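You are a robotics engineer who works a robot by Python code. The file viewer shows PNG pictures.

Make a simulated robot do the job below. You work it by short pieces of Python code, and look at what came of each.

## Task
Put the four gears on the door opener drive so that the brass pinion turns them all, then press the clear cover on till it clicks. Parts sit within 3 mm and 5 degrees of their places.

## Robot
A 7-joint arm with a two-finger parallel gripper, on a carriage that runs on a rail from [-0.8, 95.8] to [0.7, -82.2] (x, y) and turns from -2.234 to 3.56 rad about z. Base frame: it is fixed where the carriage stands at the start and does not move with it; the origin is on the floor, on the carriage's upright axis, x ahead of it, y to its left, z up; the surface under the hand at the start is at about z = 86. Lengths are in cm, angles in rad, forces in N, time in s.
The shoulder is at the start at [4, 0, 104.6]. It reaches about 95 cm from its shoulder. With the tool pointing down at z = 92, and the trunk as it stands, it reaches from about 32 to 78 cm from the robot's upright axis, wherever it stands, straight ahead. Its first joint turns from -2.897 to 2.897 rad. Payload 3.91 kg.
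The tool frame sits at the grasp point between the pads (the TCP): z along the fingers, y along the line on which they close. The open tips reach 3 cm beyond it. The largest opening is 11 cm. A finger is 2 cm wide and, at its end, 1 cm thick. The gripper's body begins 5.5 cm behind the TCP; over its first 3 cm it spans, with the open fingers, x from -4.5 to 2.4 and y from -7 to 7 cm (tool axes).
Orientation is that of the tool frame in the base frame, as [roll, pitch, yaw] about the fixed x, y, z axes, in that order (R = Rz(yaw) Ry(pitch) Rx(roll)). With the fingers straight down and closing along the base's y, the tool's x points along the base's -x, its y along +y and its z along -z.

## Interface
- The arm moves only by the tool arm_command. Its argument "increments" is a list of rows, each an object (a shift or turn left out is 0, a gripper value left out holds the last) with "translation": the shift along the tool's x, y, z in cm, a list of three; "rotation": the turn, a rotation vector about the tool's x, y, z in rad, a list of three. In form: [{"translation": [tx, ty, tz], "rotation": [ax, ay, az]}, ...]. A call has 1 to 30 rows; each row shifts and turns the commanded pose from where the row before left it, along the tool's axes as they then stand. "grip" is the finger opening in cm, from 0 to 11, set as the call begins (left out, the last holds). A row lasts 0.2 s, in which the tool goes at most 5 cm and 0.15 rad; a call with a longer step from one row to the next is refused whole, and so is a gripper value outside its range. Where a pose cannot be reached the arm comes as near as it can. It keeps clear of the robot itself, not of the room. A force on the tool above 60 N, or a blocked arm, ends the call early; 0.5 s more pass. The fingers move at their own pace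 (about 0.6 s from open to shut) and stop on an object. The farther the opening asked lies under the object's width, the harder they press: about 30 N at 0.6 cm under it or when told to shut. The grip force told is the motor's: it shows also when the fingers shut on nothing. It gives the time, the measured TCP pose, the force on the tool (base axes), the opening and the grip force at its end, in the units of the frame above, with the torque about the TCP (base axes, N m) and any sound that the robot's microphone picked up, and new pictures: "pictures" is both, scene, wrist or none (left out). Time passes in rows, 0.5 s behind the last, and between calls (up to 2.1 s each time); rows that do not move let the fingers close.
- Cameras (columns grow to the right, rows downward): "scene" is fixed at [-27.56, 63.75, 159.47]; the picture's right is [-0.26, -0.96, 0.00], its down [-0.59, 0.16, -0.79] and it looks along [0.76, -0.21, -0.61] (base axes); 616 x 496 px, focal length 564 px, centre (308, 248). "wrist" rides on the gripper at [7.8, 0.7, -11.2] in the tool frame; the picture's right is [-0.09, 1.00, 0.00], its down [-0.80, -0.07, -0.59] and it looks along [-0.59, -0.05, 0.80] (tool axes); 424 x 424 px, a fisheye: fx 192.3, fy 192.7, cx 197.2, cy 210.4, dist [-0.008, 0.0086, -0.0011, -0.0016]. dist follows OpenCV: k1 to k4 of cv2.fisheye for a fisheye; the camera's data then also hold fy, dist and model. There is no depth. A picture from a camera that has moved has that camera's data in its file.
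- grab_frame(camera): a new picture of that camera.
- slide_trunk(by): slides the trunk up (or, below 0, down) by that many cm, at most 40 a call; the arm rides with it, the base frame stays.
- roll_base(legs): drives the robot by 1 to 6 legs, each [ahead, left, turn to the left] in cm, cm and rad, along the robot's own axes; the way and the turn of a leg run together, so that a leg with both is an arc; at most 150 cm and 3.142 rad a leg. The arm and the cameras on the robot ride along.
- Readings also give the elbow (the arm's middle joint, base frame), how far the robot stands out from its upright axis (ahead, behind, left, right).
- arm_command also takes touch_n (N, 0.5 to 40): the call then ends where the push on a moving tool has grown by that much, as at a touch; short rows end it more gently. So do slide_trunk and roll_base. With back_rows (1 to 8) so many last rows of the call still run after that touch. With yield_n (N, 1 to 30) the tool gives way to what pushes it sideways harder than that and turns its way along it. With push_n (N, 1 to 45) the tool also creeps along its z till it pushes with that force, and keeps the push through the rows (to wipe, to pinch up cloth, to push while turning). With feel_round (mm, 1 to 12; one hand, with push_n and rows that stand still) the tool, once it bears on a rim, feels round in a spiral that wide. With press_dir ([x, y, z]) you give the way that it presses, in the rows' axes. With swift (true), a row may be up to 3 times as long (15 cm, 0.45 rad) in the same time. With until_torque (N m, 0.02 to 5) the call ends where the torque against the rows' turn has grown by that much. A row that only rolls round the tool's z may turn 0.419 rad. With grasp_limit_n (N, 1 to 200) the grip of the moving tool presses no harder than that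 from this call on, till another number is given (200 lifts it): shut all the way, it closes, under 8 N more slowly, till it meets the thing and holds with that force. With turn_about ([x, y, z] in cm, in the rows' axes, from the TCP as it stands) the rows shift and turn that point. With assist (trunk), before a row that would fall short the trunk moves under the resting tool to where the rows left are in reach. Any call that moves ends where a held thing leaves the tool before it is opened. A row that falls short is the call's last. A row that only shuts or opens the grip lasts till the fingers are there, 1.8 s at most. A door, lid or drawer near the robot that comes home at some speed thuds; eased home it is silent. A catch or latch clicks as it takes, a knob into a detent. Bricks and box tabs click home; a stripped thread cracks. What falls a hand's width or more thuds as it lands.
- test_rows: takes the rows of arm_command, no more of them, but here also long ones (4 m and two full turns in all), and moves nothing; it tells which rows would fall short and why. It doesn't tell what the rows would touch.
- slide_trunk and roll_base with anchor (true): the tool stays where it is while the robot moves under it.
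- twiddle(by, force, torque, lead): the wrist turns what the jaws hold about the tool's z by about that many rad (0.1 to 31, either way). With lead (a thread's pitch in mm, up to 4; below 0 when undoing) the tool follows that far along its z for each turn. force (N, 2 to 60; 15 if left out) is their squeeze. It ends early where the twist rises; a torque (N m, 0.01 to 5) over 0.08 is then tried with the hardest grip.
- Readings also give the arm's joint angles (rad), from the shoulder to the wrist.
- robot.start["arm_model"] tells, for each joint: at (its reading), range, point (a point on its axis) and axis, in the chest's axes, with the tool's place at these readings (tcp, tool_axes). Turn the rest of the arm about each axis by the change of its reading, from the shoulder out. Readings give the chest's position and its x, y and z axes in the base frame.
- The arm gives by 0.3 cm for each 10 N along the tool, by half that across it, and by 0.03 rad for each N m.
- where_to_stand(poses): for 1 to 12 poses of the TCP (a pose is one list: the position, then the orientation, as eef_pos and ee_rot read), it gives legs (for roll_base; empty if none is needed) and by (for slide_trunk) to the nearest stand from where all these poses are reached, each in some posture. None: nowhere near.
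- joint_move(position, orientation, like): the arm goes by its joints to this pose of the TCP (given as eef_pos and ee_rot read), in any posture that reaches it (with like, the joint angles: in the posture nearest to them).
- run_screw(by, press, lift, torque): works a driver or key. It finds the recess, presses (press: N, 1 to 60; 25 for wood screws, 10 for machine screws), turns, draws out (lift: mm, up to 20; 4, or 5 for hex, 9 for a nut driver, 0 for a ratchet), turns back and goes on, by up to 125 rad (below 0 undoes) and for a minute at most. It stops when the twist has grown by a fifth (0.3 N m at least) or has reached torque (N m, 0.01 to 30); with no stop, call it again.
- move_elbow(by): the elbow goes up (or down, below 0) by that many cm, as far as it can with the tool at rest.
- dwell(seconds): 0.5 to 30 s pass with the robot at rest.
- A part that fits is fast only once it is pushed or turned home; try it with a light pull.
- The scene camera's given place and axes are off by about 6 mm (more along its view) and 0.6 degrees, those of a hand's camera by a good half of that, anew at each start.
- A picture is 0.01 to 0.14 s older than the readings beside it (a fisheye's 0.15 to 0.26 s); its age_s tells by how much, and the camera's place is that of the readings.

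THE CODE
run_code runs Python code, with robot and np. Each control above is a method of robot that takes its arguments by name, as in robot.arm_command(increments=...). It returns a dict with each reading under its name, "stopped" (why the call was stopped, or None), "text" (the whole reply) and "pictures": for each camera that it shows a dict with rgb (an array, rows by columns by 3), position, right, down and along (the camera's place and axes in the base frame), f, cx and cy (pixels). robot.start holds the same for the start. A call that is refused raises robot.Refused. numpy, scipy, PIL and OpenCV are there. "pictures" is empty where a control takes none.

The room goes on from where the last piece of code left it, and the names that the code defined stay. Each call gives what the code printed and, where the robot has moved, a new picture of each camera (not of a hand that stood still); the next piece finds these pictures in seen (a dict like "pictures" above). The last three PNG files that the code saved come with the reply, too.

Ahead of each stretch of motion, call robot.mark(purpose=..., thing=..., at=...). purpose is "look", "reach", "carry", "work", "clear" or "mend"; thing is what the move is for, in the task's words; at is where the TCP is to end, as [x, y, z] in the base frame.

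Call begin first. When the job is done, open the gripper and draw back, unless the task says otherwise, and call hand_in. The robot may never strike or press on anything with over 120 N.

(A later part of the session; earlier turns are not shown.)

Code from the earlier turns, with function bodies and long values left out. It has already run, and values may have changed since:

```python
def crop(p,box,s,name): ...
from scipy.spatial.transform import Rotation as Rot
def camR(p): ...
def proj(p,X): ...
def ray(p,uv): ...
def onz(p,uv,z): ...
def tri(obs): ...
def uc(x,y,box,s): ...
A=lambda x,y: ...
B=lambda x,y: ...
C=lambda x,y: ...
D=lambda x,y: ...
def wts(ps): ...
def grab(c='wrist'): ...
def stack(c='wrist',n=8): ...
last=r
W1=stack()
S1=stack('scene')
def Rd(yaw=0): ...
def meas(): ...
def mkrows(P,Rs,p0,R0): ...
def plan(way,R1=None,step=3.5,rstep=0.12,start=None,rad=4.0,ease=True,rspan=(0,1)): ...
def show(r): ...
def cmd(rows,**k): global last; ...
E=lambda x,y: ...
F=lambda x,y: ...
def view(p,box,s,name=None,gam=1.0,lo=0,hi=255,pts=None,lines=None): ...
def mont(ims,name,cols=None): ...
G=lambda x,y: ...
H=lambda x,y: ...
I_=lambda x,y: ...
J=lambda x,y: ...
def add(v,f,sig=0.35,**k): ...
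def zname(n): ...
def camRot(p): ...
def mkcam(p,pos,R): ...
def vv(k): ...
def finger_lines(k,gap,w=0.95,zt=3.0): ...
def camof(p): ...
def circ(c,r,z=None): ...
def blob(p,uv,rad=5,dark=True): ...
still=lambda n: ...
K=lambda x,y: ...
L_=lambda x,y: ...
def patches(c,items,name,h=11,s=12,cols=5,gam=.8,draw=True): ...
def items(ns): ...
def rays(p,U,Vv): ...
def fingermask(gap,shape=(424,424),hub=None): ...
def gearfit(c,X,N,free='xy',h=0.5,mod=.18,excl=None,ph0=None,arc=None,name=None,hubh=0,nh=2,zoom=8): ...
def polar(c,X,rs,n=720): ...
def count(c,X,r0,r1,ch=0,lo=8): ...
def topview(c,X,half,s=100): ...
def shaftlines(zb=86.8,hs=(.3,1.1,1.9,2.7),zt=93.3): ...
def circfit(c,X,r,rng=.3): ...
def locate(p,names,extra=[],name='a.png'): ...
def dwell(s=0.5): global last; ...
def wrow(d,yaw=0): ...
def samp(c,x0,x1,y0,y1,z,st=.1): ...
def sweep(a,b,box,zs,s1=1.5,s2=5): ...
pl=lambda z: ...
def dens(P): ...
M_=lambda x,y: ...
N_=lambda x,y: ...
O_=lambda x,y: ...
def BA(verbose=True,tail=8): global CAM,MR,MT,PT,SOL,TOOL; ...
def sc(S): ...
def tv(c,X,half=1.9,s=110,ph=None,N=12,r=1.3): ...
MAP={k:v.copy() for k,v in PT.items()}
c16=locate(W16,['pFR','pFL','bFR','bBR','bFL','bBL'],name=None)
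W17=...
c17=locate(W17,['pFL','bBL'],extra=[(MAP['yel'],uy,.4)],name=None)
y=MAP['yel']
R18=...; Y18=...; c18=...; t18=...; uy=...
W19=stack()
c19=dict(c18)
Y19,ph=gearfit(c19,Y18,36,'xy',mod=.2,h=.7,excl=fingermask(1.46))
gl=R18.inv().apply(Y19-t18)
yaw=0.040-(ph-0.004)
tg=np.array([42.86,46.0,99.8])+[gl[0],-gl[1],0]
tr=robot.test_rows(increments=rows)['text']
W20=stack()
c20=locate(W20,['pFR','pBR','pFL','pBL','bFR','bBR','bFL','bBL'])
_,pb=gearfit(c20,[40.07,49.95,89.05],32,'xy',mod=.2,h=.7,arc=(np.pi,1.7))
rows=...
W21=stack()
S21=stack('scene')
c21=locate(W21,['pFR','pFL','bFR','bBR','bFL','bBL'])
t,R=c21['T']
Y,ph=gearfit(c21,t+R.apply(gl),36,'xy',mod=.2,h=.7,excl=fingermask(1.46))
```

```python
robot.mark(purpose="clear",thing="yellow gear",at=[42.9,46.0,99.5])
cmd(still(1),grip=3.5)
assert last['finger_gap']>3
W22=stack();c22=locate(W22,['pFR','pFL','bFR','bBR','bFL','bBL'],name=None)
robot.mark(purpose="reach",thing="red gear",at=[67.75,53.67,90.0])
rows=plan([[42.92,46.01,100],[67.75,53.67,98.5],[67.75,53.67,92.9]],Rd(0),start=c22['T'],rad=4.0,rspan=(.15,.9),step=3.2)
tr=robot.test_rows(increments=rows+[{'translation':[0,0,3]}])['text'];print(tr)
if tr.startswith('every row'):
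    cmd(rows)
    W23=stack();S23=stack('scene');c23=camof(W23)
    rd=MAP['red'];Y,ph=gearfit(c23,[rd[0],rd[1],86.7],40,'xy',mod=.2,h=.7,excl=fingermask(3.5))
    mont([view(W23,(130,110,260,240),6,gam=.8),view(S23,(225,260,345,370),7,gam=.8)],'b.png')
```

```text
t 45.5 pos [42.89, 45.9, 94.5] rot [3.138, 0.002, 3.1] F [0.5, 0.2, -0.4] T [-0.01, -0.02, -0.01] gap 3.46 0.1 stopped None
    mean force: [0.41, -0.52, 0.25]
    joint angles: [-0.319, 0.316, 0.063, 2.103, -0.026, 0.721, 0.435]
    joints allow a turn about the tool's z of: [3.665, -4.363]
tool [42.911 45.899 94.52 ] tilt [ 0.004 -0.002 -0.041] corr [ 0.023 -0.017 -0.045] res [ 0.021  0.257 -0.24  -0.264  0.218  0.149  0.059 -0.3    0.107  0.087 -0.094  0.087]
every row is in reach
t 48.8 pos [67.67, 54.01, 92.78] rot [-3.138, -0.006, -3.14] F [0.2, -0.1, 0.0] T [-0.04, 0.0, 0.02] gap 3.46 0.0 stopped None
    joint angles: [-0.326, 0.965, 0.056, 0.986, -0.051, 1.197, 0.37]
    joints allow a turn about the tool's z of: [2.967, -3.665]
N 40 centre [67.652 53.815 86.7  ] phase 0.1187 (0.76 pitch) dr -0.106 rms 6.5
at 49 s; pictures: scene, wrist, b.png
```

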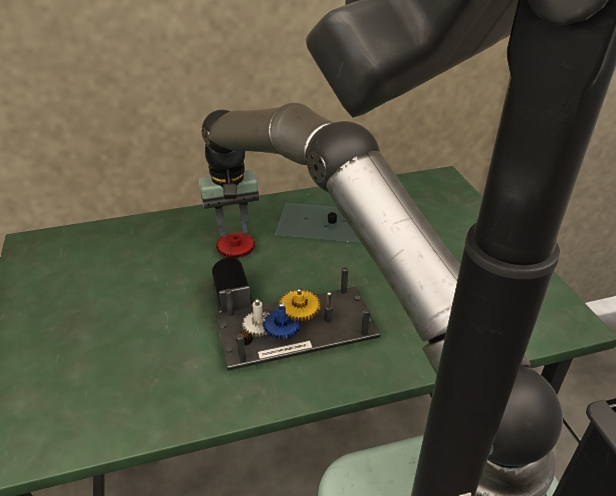

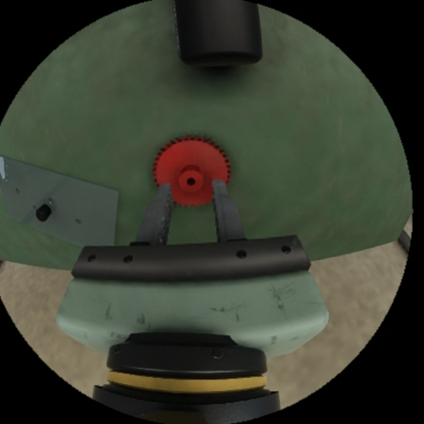

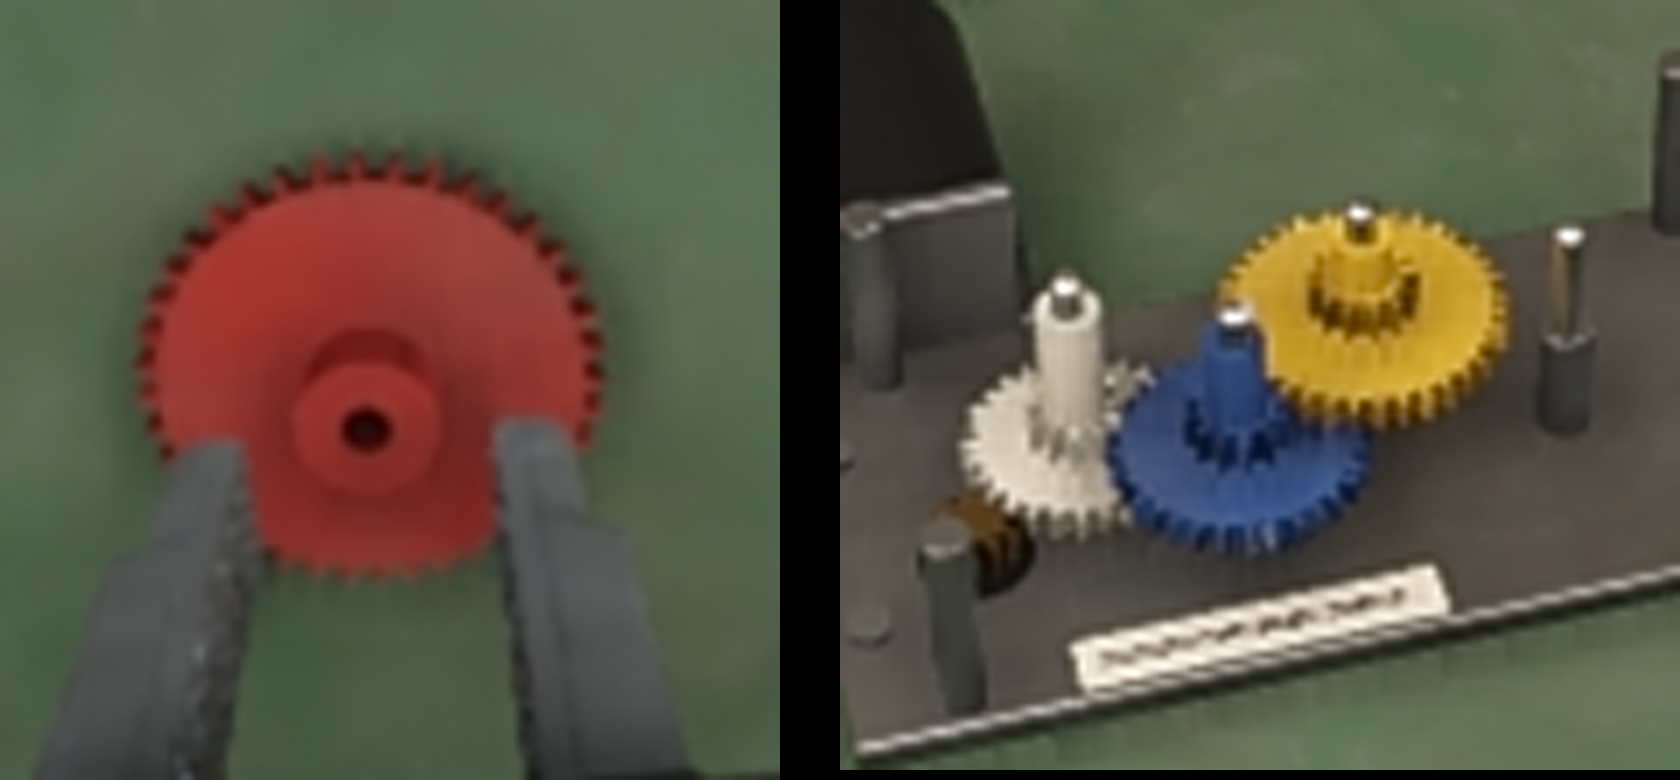

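```python
t,R=c23['T'];print(t)
Y,ph=gearfit(c23,[67.75,53.8,86.45],40,'xy',mod=.2,h=.7,excl=fingermask(3.5))
cmd(plan([[Y[0],Y[1]-.03,91.7],[Y[0],Y[1]-.03,t[2]-2.8]],Rd(0),step=1.2,start=c23['T'],rad=1),grip=4.0)
W24=stack();S24=stack('scene');c24=camof(W24);t24,R24=c24['T'];print(t24)
for z in(86.7,86.45):
    Y,ph=gearfit(c24,[Y[0],Y[1],z],40,'xy',mod=.2,h=.7,excl=fingermask(4));print(R24.inv().apply(Y-t24))
def flines(T,gap,w=.92):
    t,R=T;zz=np.linspace(-4,3,15);return [t+R.apply([[w,sy*gap/2,z] for z in zz]+[[-w,sy*gap/2,z] for z in zz[::-1]]) for sy in(-1,1)]
mont([view(W24,(130,110,260,240),6,gam=.8),view(sc(S24),(200,200,270,270),11,gam=.8,lines=flines(c24['T'],4)+[circ(rd,1.2),circ(rd,4.15,86.7)])],'b.png')
```

```text
[67.705 53.983 92.781]
N 40 centre [67.77  53.801 86.45 ] phase 0.1190 (0.76 pitch) dr -0.054 rms 6.4
t 49.9 pos [67.85, 53.49, 90.08] rot [3.137, 0.006, -3.14] F [-0.2, -0.1, -1.1] T [0.02, 0.01, 0.03] gap 3.99 0.1 stopped None
    joint angles: [-0.321, 0.984, 0.056, 1.028, -0.049, 1.124, 0.365]
    joints allow a turn about the tool's z of: [2.967, -3.665]
[67.846 53.499 90.106]
N 40 centre [67.912 53.673 86.7  ] phase 0.1203 (0.77 pitch) dr -0.027 rms 6.1
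[-0.047  0.158  3.407]
N 40 centre [68.059 53.654 86.45 ] phase 0.1197 (0.76 pitch) dr 0.033 rms 6.2
[-0.192  0.138  3.658]
at 50 s; pictures: scene, wrist, b.png
```

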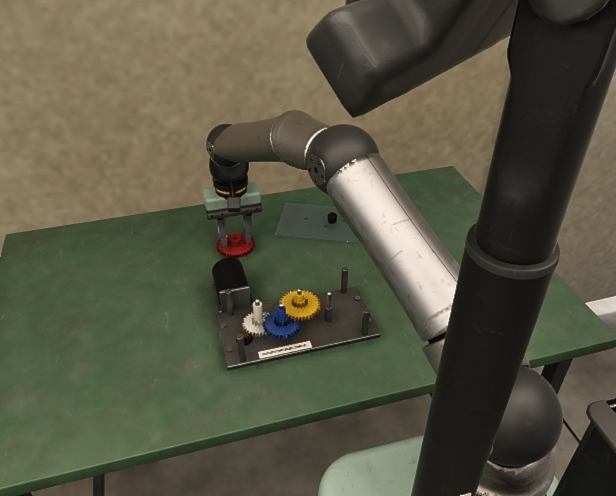

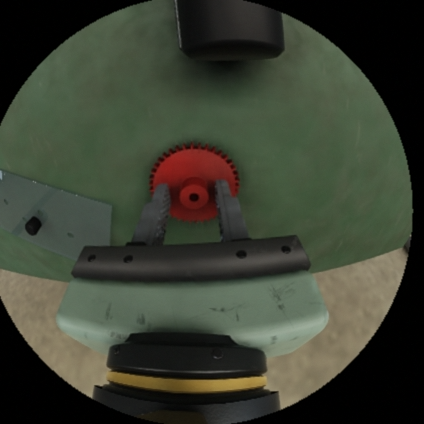

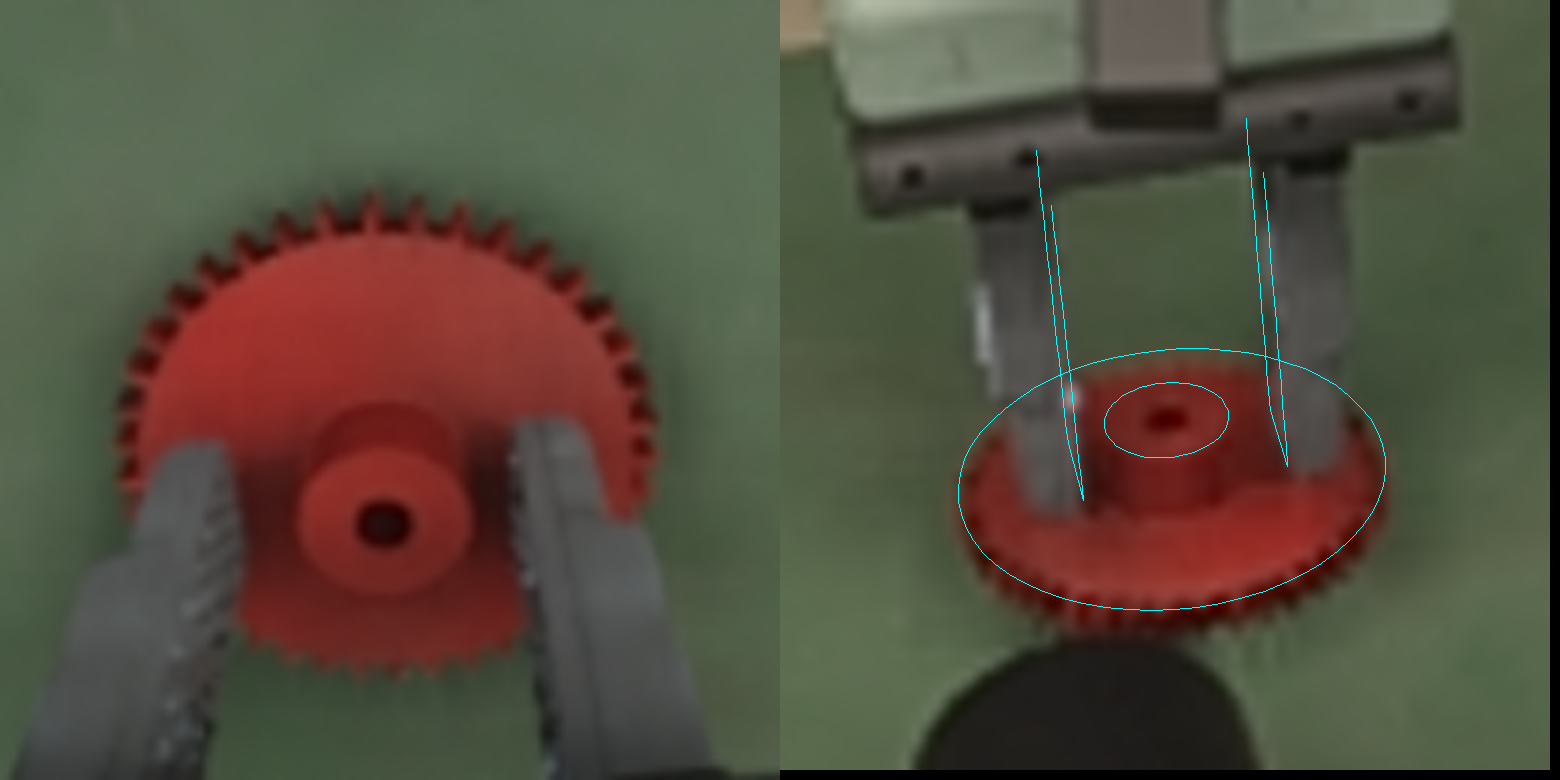

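```python
cmd([wrow([0,.1,0])]+still(2),grip=0)
W25=stack();c25=camof(W25);t,R=c25['T']
Y,ph=gearfit(c25,t+R.apply([-.05,0,3.42]),40,'xy',mod=.2,h=.7,excl=fingermask(2.3));gl=R.inv().apply(Y-t);print(gl)
assert 2.0<last['finger_gap']<2.6
_,py=gearfit(c22,[42.82,46.01,90.07],36,'xy',mod=.2,h=.7,excl=fingermask(3.5),arc=(3.6,1.3))
gearfit(c22,[42.82,46.01,91.1],13,'z',mod=.2,h=.9,nh=1,arc=(np.pi,1.9));gearfit(sc(S24),[42.82,46.01,91.1],13,'z',mod=.2,h=.9,nh=1,arc=(np.pi,1.9))
yaw=(0.0354-(ph-(R*Rd(0).inv()).as_rotvec()[2]))%(2*np.pi/40);print(yaw)
robot.mark(purpose="carry",thing="red gear",at=[40.6,41.2,94.5])
tg=np.array([40.64,41.19,98.8])+[gl[0],-gl[1],0]
rows=plan([[t[0],t[1],101],[tg[0],tg[1],101],tg],Rd(yaw),start=c25['T'],rad=6,step=3.3,rspan=(.1,.9))
tr=robot.test_rows(increments=rows)['text'];print(tr)
assert tr.startswith('every row')
cmd(rows)
W26=stack();c26=locate(W26,['pFR','pFL','pBL','bFR','bBR','bFL']);t,R=c26['T']
Y,ph=gearfit(c26,t+R.apply(gl),40,'xy',mod=.2,h=.7,excl=fingermask(2.3));print(R.inv().apply(Y-t))
mont([view(W25,(130,110,260,240),6,gam=.8),view(W26,(130,110,260,240),6,gam=.8)],'b.png')
```

```text
t 50.9 pos [67.79, 53.62, 90.1] rot [3.137, 0.006, -3.138] F [0.0, -0.1, 0.5] T [0.04, 0.02, -0.03] gap 2.27 29.4 stopped None
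    mean force: [0.23, 0.02, 0.26]
    joint angles: [-0.321, 0.986, 0.056, 1.025, -0.051, 1.126, 0.365]
    joints allow a turn about the tool's z of: [2.967, -3.665]
N 40 centre [67.934 53.613 86.693] phase 0.1199 (0.76 pitch) dr -0.004 rms 5.8
[-0.112 -0.026  3.42 ]
N 36 centre [42.825 45.998 90.07 ] phase 0.0340 (0.19 pitch) dr -0.030 rms 10.5
N 13 centre [42.82  46.01  91.156] phase 0.2204 (0.46 pitch) dr -0.005 rms 8.0
N 13 centre [42.82  46.01  91.105] phase 0.1933 (0.40 pitch) dr 0.007 rms 13.6
0.0751522956557686
every row is in reach
t 54.7 pos [40.45, 41.37, 98.69] rot [-3.136, 0.0, -3.068] F [0.4, -0.5, -0.9] T [-0.02, -0.01, -0.02] gap 2.27 29.6 stopped None
    joint angles: [-0.229, 0.159, 0.068, 2.18, -0.023, 0.803, 0.232]
    joints allow a turn about the tool's z of: [2.793, -3.316]
tool [40.416 41.439 98.71 ] tilt [-0.005 -0.     0.072] corr [-0.     0.053 -0.003] res [-0.056 -0.184 -0.033  0.398  0.277  0.185  0.342 -0.174 -0.047 -0.69  -0.166  0.411]
N 40 centre [40.539 41.402 95.29 ] phase 0.0335 (0.21 pitch) dr 0.004 rms 13.4
[-0.12  -0.029  3.42 ]
at 55 s; pictures: scene, wrist, a.png, b.png
```

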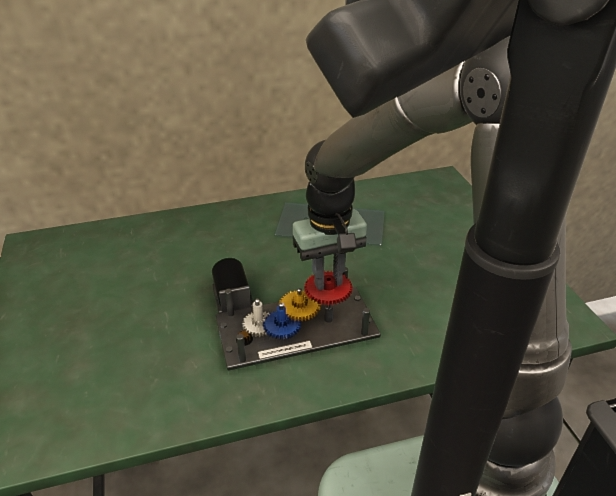

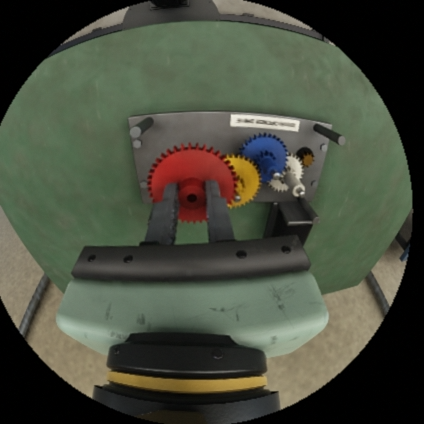

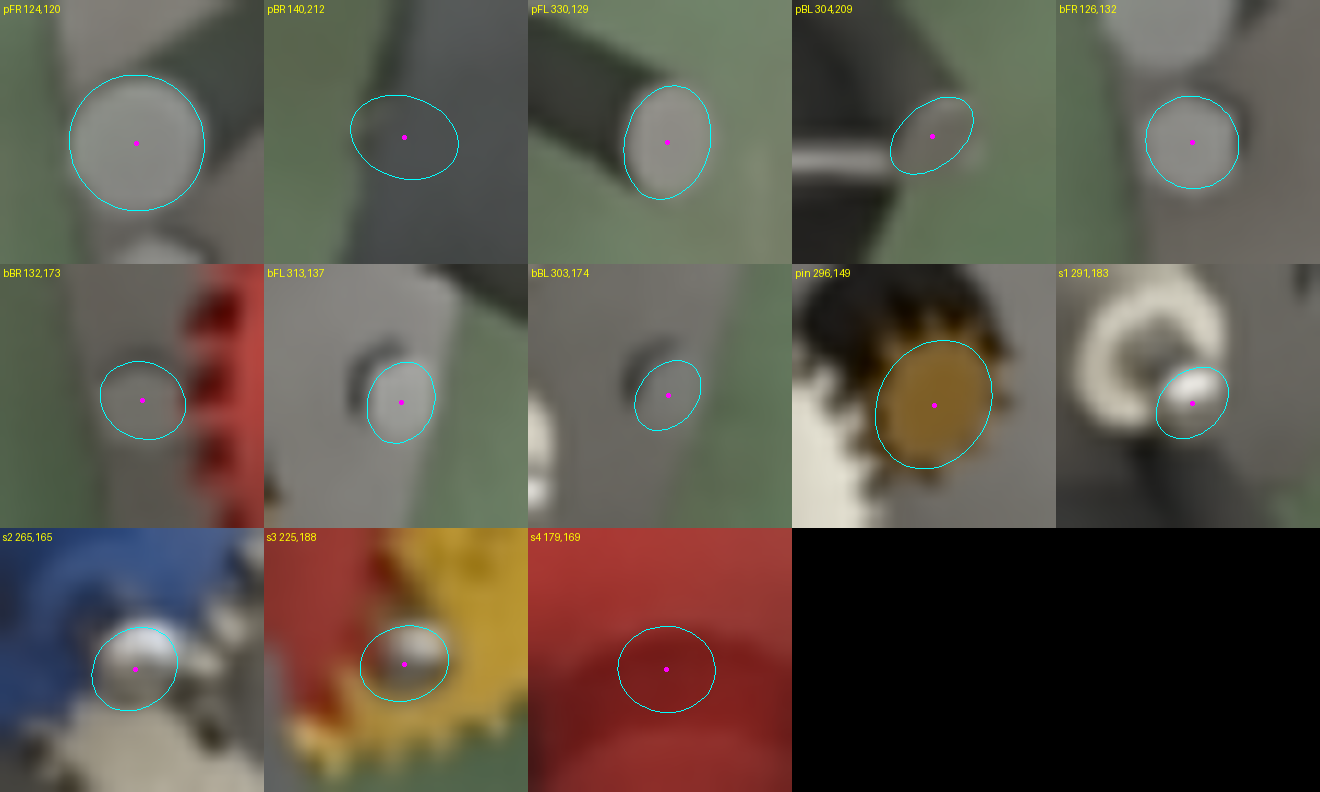

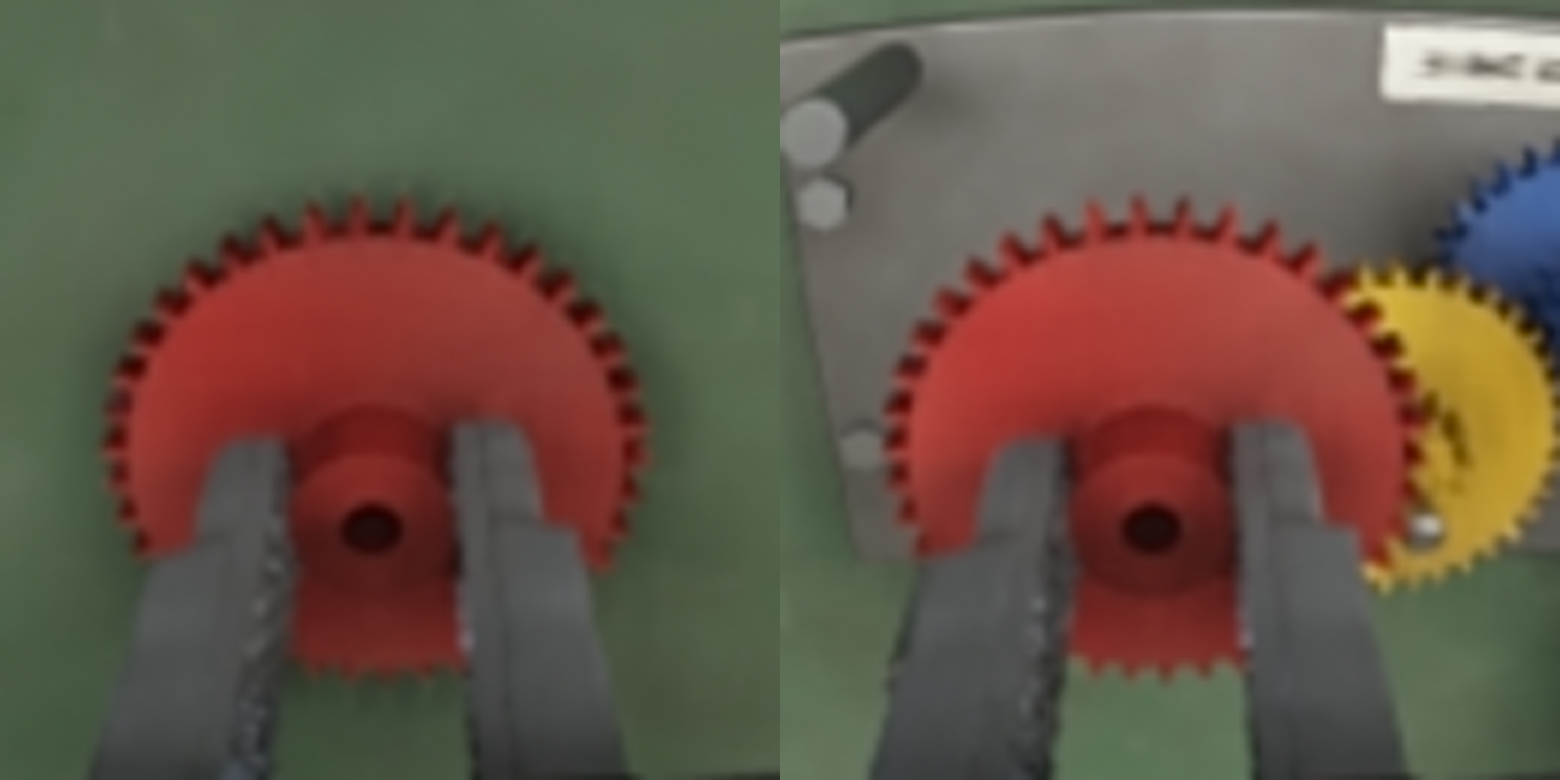

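```python
t,R=c26['T']
rows=plan([t+[.11,-.24,-.2]],Rot.from_rotvec([-.003,0,0])*Rd(0.076),step=.5,start=c26['T'],ease=False)+[{'translation':[0,0,.3]}]*3+[{'translation':[0,0,.46]}]*9
cmd(rows,touch_n=9)
W27=stack();S27=stack('scene')
mont([view(W27,(140,120,280,240),6,gam=.8),view(S27,(260,255,360,355),7,gam=.8)],'b.png')
c27=locate(W27,['pFR','pFL','bFR','bBR','bFL']);t,R=c27['T']
Y,ph=gearfit(c27,t+R.apply(gl),40,'xy',mod=.2,h=.7,excl=fingermask(2.3));print(R.inv().apply(Y-t))
```

```text
t 57.8 pos [40.59, 41.31, 94.38] rot [-3.137, -0.001, -3.064] F [-2.4, -0.2, 0.3] T [0.02, 0.08, 0.01] gap 2.27 29.8 stopped stopped in row 13: the force on the tool changed by as much as was asked; the commanded pose now lies on the row's line, as far along as the tool got
    joint angles: [-0.227, 0.243, 0.065, 2.218, -0.03, 0.682, 0.23]
    joints allow a turn about the tool's z of: [3.84, -4.189]
    stopped in row 13: the force on the tool changed by as much as was asked; the commanded pose now lies on the row's line, as far along as the tool got
tool [40.577 41.186 94.407] tilt [-0.004  0.001  0.077] corr [-0.01 -0.05 -0.01] res [-0.442  0.172 -0.247 -0.153  0.144 -0.063  0.171 -0.129  0.164  0.006]
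N 40 centre [40.69  41.151 90.986] phase 0.0398 (0.25 pitch) dr -0.001 rms 11.1
[-0.116 -0.028  3.42 ]
at 58 s; pictures: scene, wrist, b.png, a.png
```

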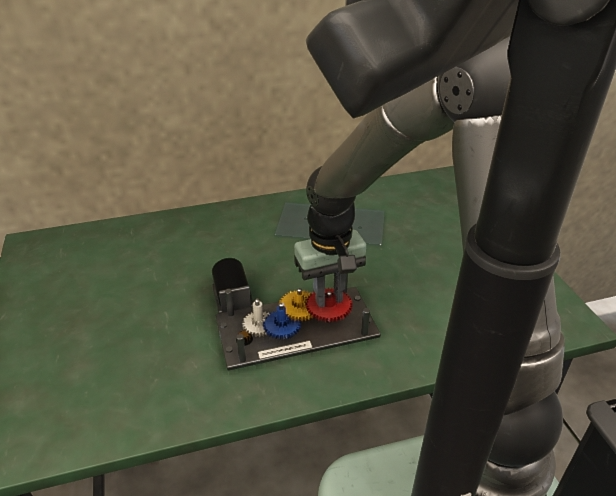

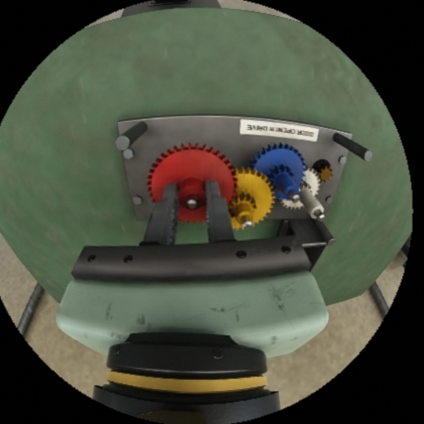

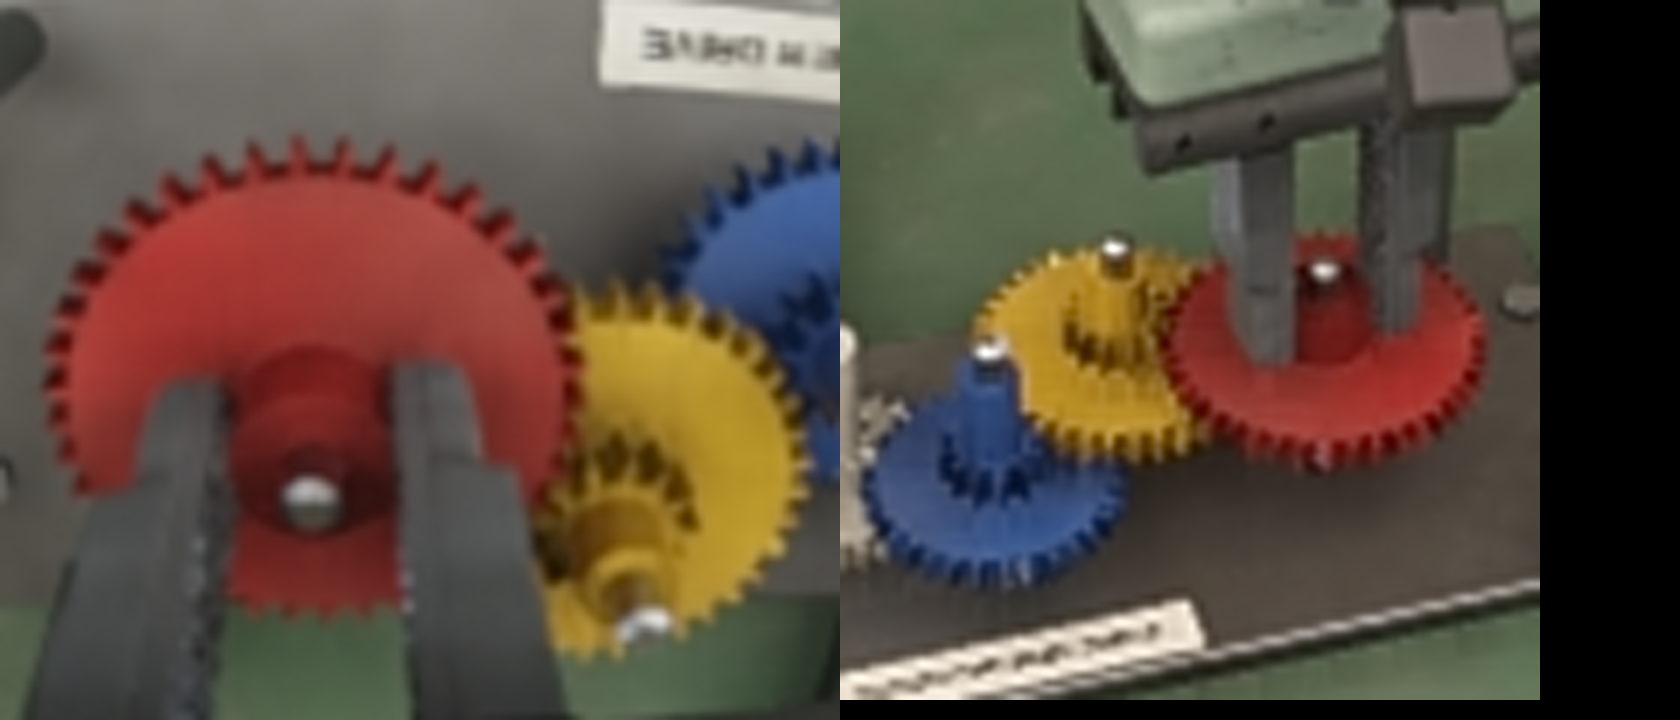

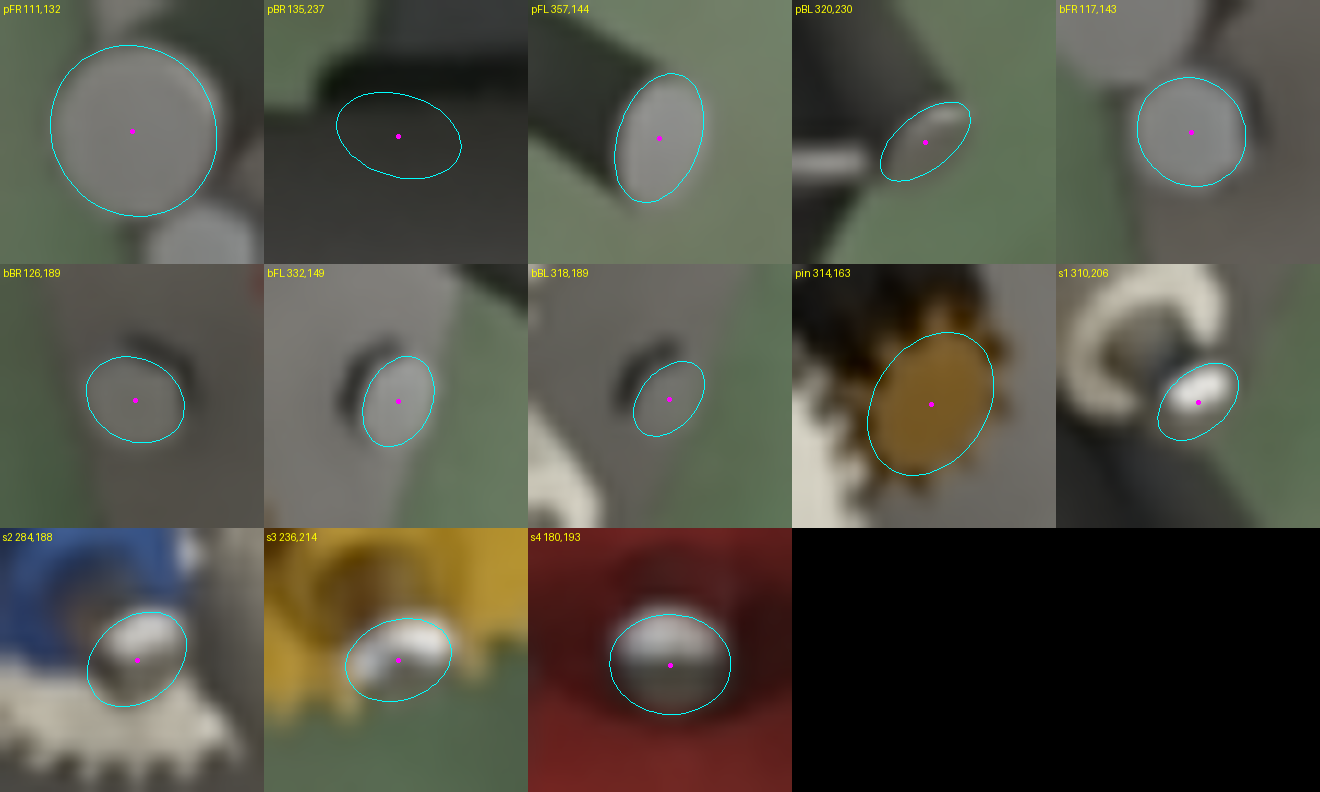

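```python
view(W23,(0,145,130,260),10,'a.png',lo=20,hi=130)
view(S1,(270,195,392,252),11,'b.png',lo=20,hi=130)
view(W1,(120,195,215,250),13,'c.png',lo=30,hi=140)
```

```text
at 58 s; pictures: a.png, b.png, c.png
```

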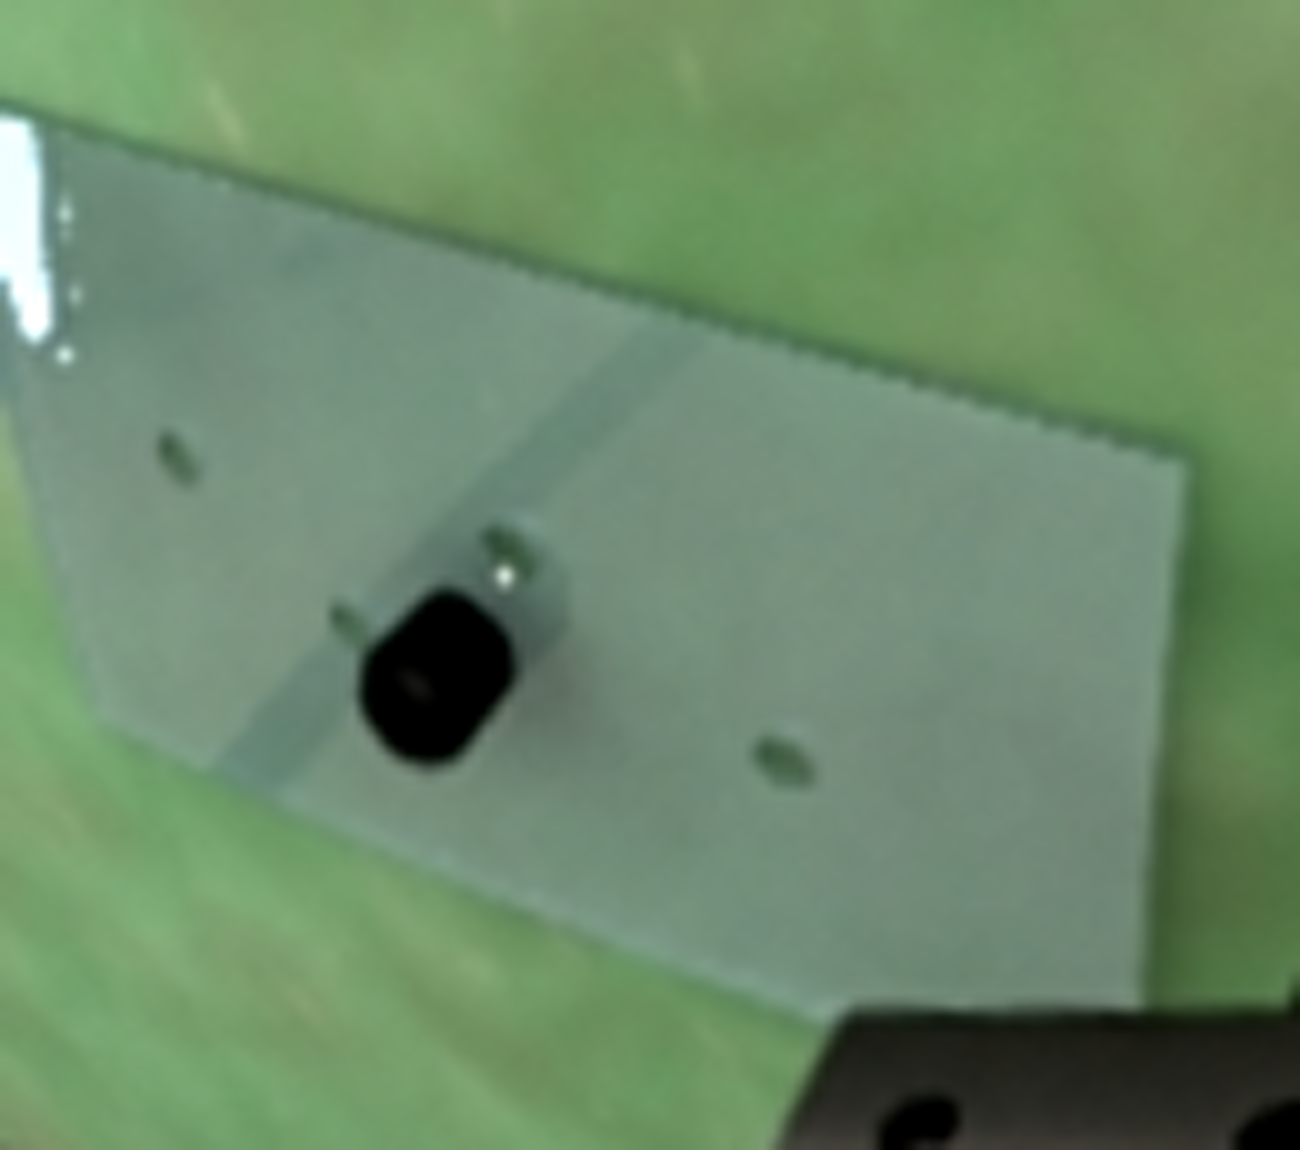

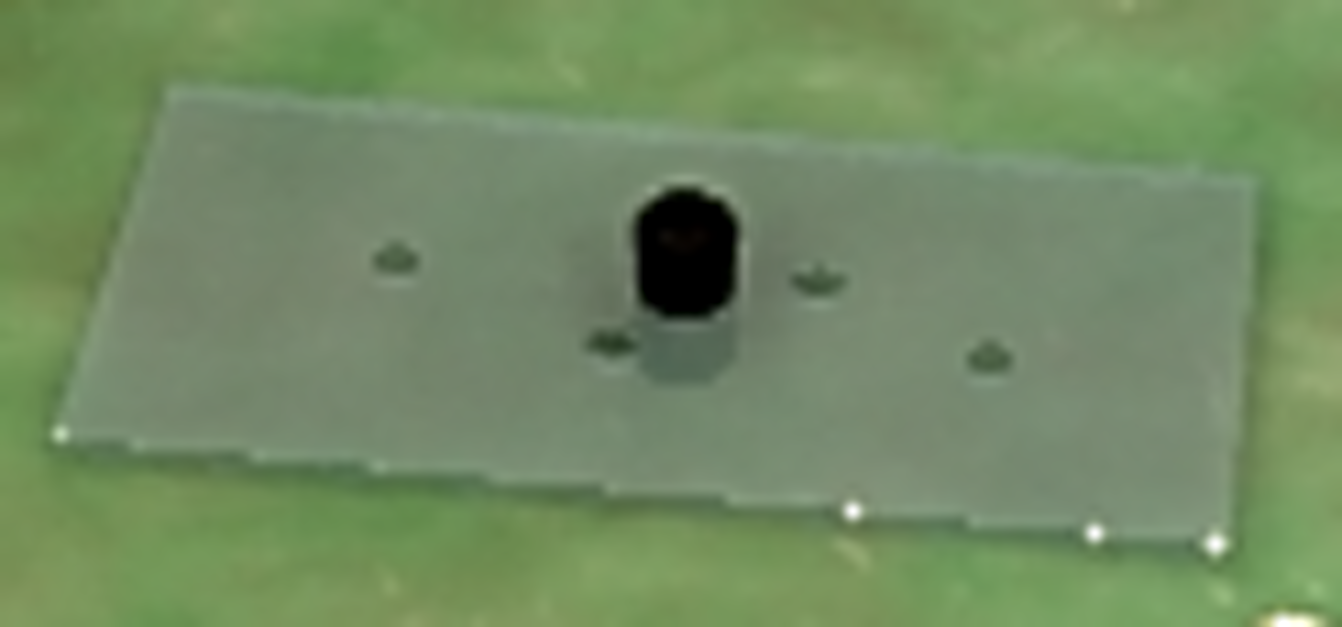

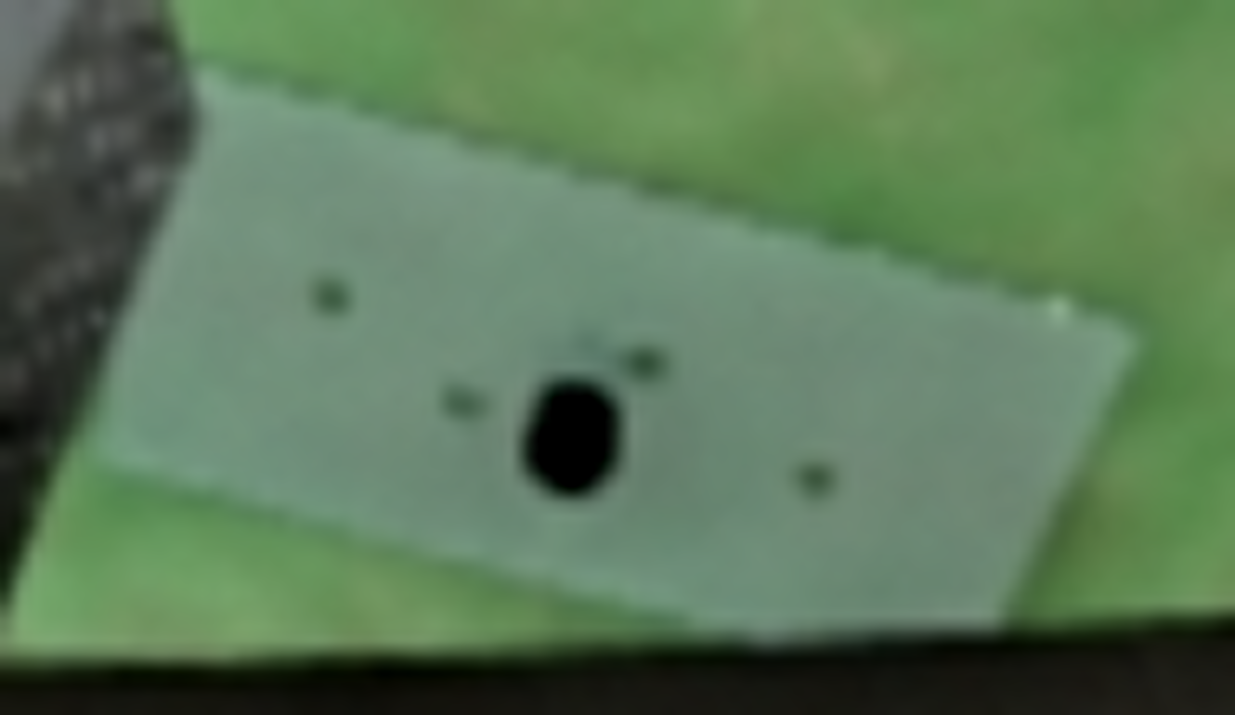

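```python
Pa=lambda x,y:uc(x,y,(0,145),10);Pb=lambda x,y:uc(x,y,(270,195),11);Pc=lambda x,y:uc(x,y,(120,195),13)
HO={'h1':((178,458),(989,358),(330,297)),'h2':((349,623),(818,281),(463,403)),'h3':((510,552),(611,344),(643,363)),'h4':((783,761),(396,259),(815,479))}
Hs=[]
for n,(a,b,c) in HO.items():
    X,e=tri([(c23,Pa(*a)),(CAM['S'],Pb(*b)),(CAM[1],Pc(*c))]);print(n,X,e,onz(c23,Pa(*a),86.1),onz(CAM['S'],Pb(*b),86.1),onz(CAM[1],Pc(*c),86.1));Hs.append((onz(CAM['S'],Pb(*b),86.1)+onz(CAM[1],Pc(*c),86.1))/2)
Hs=np.array(Hs)[:,:2]
SH=np.array([[42.12,53.78],[40.07,49.97],[42.83,46.01],[40.64,41.17]])
def fit2(Aa,Bb):
    a=Aa-Aa.mean(0);b=Bb-Bb.mean(0);th=np.arctan2((a[:,0]*b[:,1]-a[:,1]*b[:,0]).sum(),(a*b).sum());M=np.array([[np.cos(th),-np.sin(th)],[np.sin(th),np.cos(th)]])
    f=lambda P:(np.array(P)-Aa.mean(0))@M.T+Bb.mean(0);return th,f,f(Aa)-Bb
th,f2,e=fit2(Hs,SH);print(np.degrees(th),e);print('other way',fit2(Hs[::-1],SH)[2])
cor=np.array([onz(CAM['S'],Pb(*q),86.3)[:2] for q in[(168,88),(1258,178),(1228,548),(50,438)]]);print(cor,cor.mean(0),f2(cor))
kn,e=tri([(c23,Pa(437,678)),(CAM['S'],Pb(686,253)),(CAM[1],Pc(572,437))]);print('knob mid',kn,e,f2(kn[:2]))
kp=f2(kn[:2]);d=SH-kp;print(np.degrees(np.arctan2(d[:,1],d[:,0])),np.hypot(*d.T))
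for yw in(-15,-25,-35): print(yw,Rd(np.radians(yw)).inv().apply(np.c_[d,0*d[:,0]])[:,:2].ravel())
gy=np.radians(-25)-th
rows=plan([[40.58,41.19,100],[kn[0],kn[1],99],[kn[0],kn[1],92.8]],Rd(gy),start=c27['T'],rad=4.0,rspan=(.08,.97),step=3.2,rstep=.145);print(len(rows),np.degrees(gy))
print(robot.test_rows(increments=rows+[{'translation':[0,0,3.3]}])['text'])
```

```text
h1 [66.869 25.672 85.834] [array([-0.5,  1.3]), array([0.1, 0.6]), array([ 0.3, -0.3])] [66.558 26.443 86.1  ] [66.739 25.765 86.1  ] [66.774 25.667 86.1  ]
h2 [70.327 28.203 85.879] [array([-0.5,  1.5]), array([0.1, 0.5]), array([ 0.2, -0.4])] [69.939 28.855 86.1  ] [70.229 28.275 86.1  ] [70.296 28.174 86.1  ]
h3 [69.498 32.91  85.806] [array([-0.5,  1.4]), array([0.3, 0.4]), array([ 0.3, -0.4])] [69.12  33.509 86.1  ] [69.267 33.049 86.1  ] [69.397 32.852 86.1  ]
h4 [73.499 36.448 85.874] [array([-0.4,  1.4]), array([0. , 0.4]), array([ 0.1, -0.4])] [73.078 36.882 86.1  ] [73.331 36.494 86.1  ] [73.456 36.432 86.1  ]
-155.16919593728622 [[ 0.029 -0.063]
 [-0.049 -0.002]
 [ 0.02   0.06 ]
 [-0.001  0.006]]
other way [[ 0.068  0.509]
 [-0.091 -0.575]
 [-0.02  -0.512]
 [ 0.043  0.578]]
[[80.503 39.629]
 [71.016 18.233]
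 [59.325 23.472]
 [68.974 44.86 ]] [69.955 31.548] [[35.517 35.318]
 [35.141 58.719]
 [47.952 58.875]
 [48.176 35.411]]
knob mid [70.938 30.922 86.709] [array([-0.4,  1.3]), array([0.1, 0.4]), array([ 0.1, -0.3])] [40.54  47.236]
[ 76.429  99.764 -28.172 -89.06 ] [6.732 2.774 2.597 6.067]
-15 [ 0.168  6.73   1.162  2.519 -2.529 -0.592 -1.666 -5.834]
-25 [ 1.334  6.598  1.582  2.279 -2.593 -0.144 -2.654 -5.456]
-35 [ 2.459  6.266  1.953  1.97  -2.579  0.309 -3.561 -4.912]
23 130.16919593728622
every row is in reach
at 58 s; pictures: scene, wrist
```

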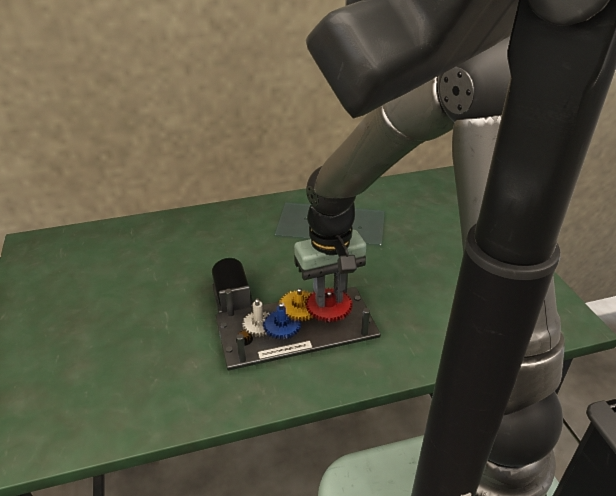

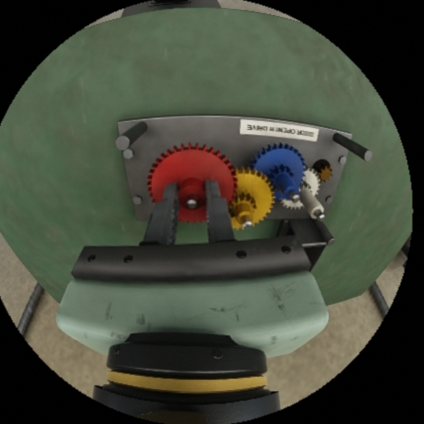

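```python
robot.mark(purpose="clear",thing="red gear",at=[40.6,41.2,100])
cmd(still(1),grip=4.0)
assert last['finger_gap']>3.5
W28=stack();c28=locate(W28,['pFR','pFL','bFR','bBR','bFL'],name=None)
gy=np.radians(-35)-th
robot.mark(purpose="reach",thing="clear cover",at=[70.7,31.0,89.5])
rows=plan([[40.6,41.19,100.5],[70.7,31.0,99],[70.7,31.0,92.8]],Rd(gy),start=c28['T'],rad=4.0,rspan=(.05,1),step=3.2,rstep=.147)
tr=robot.test_rows(increments=rows+[{'translation':[0,0,3.3]}])['text'];print(len(rows),tr)
assert tr.startswith('every row')
cmd(rows)
W29=stack();S29=stack('scene');c29=camof(W29)
view(W29,(70,70,320,250),5,'a.png',gam=.8);view(S29,(215,260,385,375),8,'b.png',gam=.8)
```

```text
t 58.5 pos [40.61, 41.32, 94.62] rot [-3.137, -0.001, -3.064] F [0.3, -0.5, -0.5] T [-0.02, 0.0, 0.01] gap 3.99 0.1 stopped None
    mean force: [-0.98, 0.01, 0.44]
    joint angles: [-0.225, 0.244, 0.065, 2.217, -0.031, 0.682, 0.229]
    joints allow a turn about the tool's z of: [3.84, -4.189]
tool [40.671 41.164 94.462] tilt [-0.005  0.001  0.077] corr [ 0.057 -0.114 -0.138] res [-0.339  0.167 -0.503 -0.01   0.224  0.107  0.271 -0.508 -0.408  0.123]
20 every row is in reach
t 63.0 pos [70.65, 31.11, 92.88] rot [3.141, 0.0, -1.047] F [0.8, -1.1, -0.1] T [-0.03, 0.0, -0.01] gap 3.99 0.0 stopped None
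    joint angles: [0.161, 0.946, 0.346, 1.07, -0.3, 1.173, -1.934]
    joints allow a turn about the tool's z of: [5.411, -1.222]
at 63 s; pictures: scene, wrist, a.png, b.png
```

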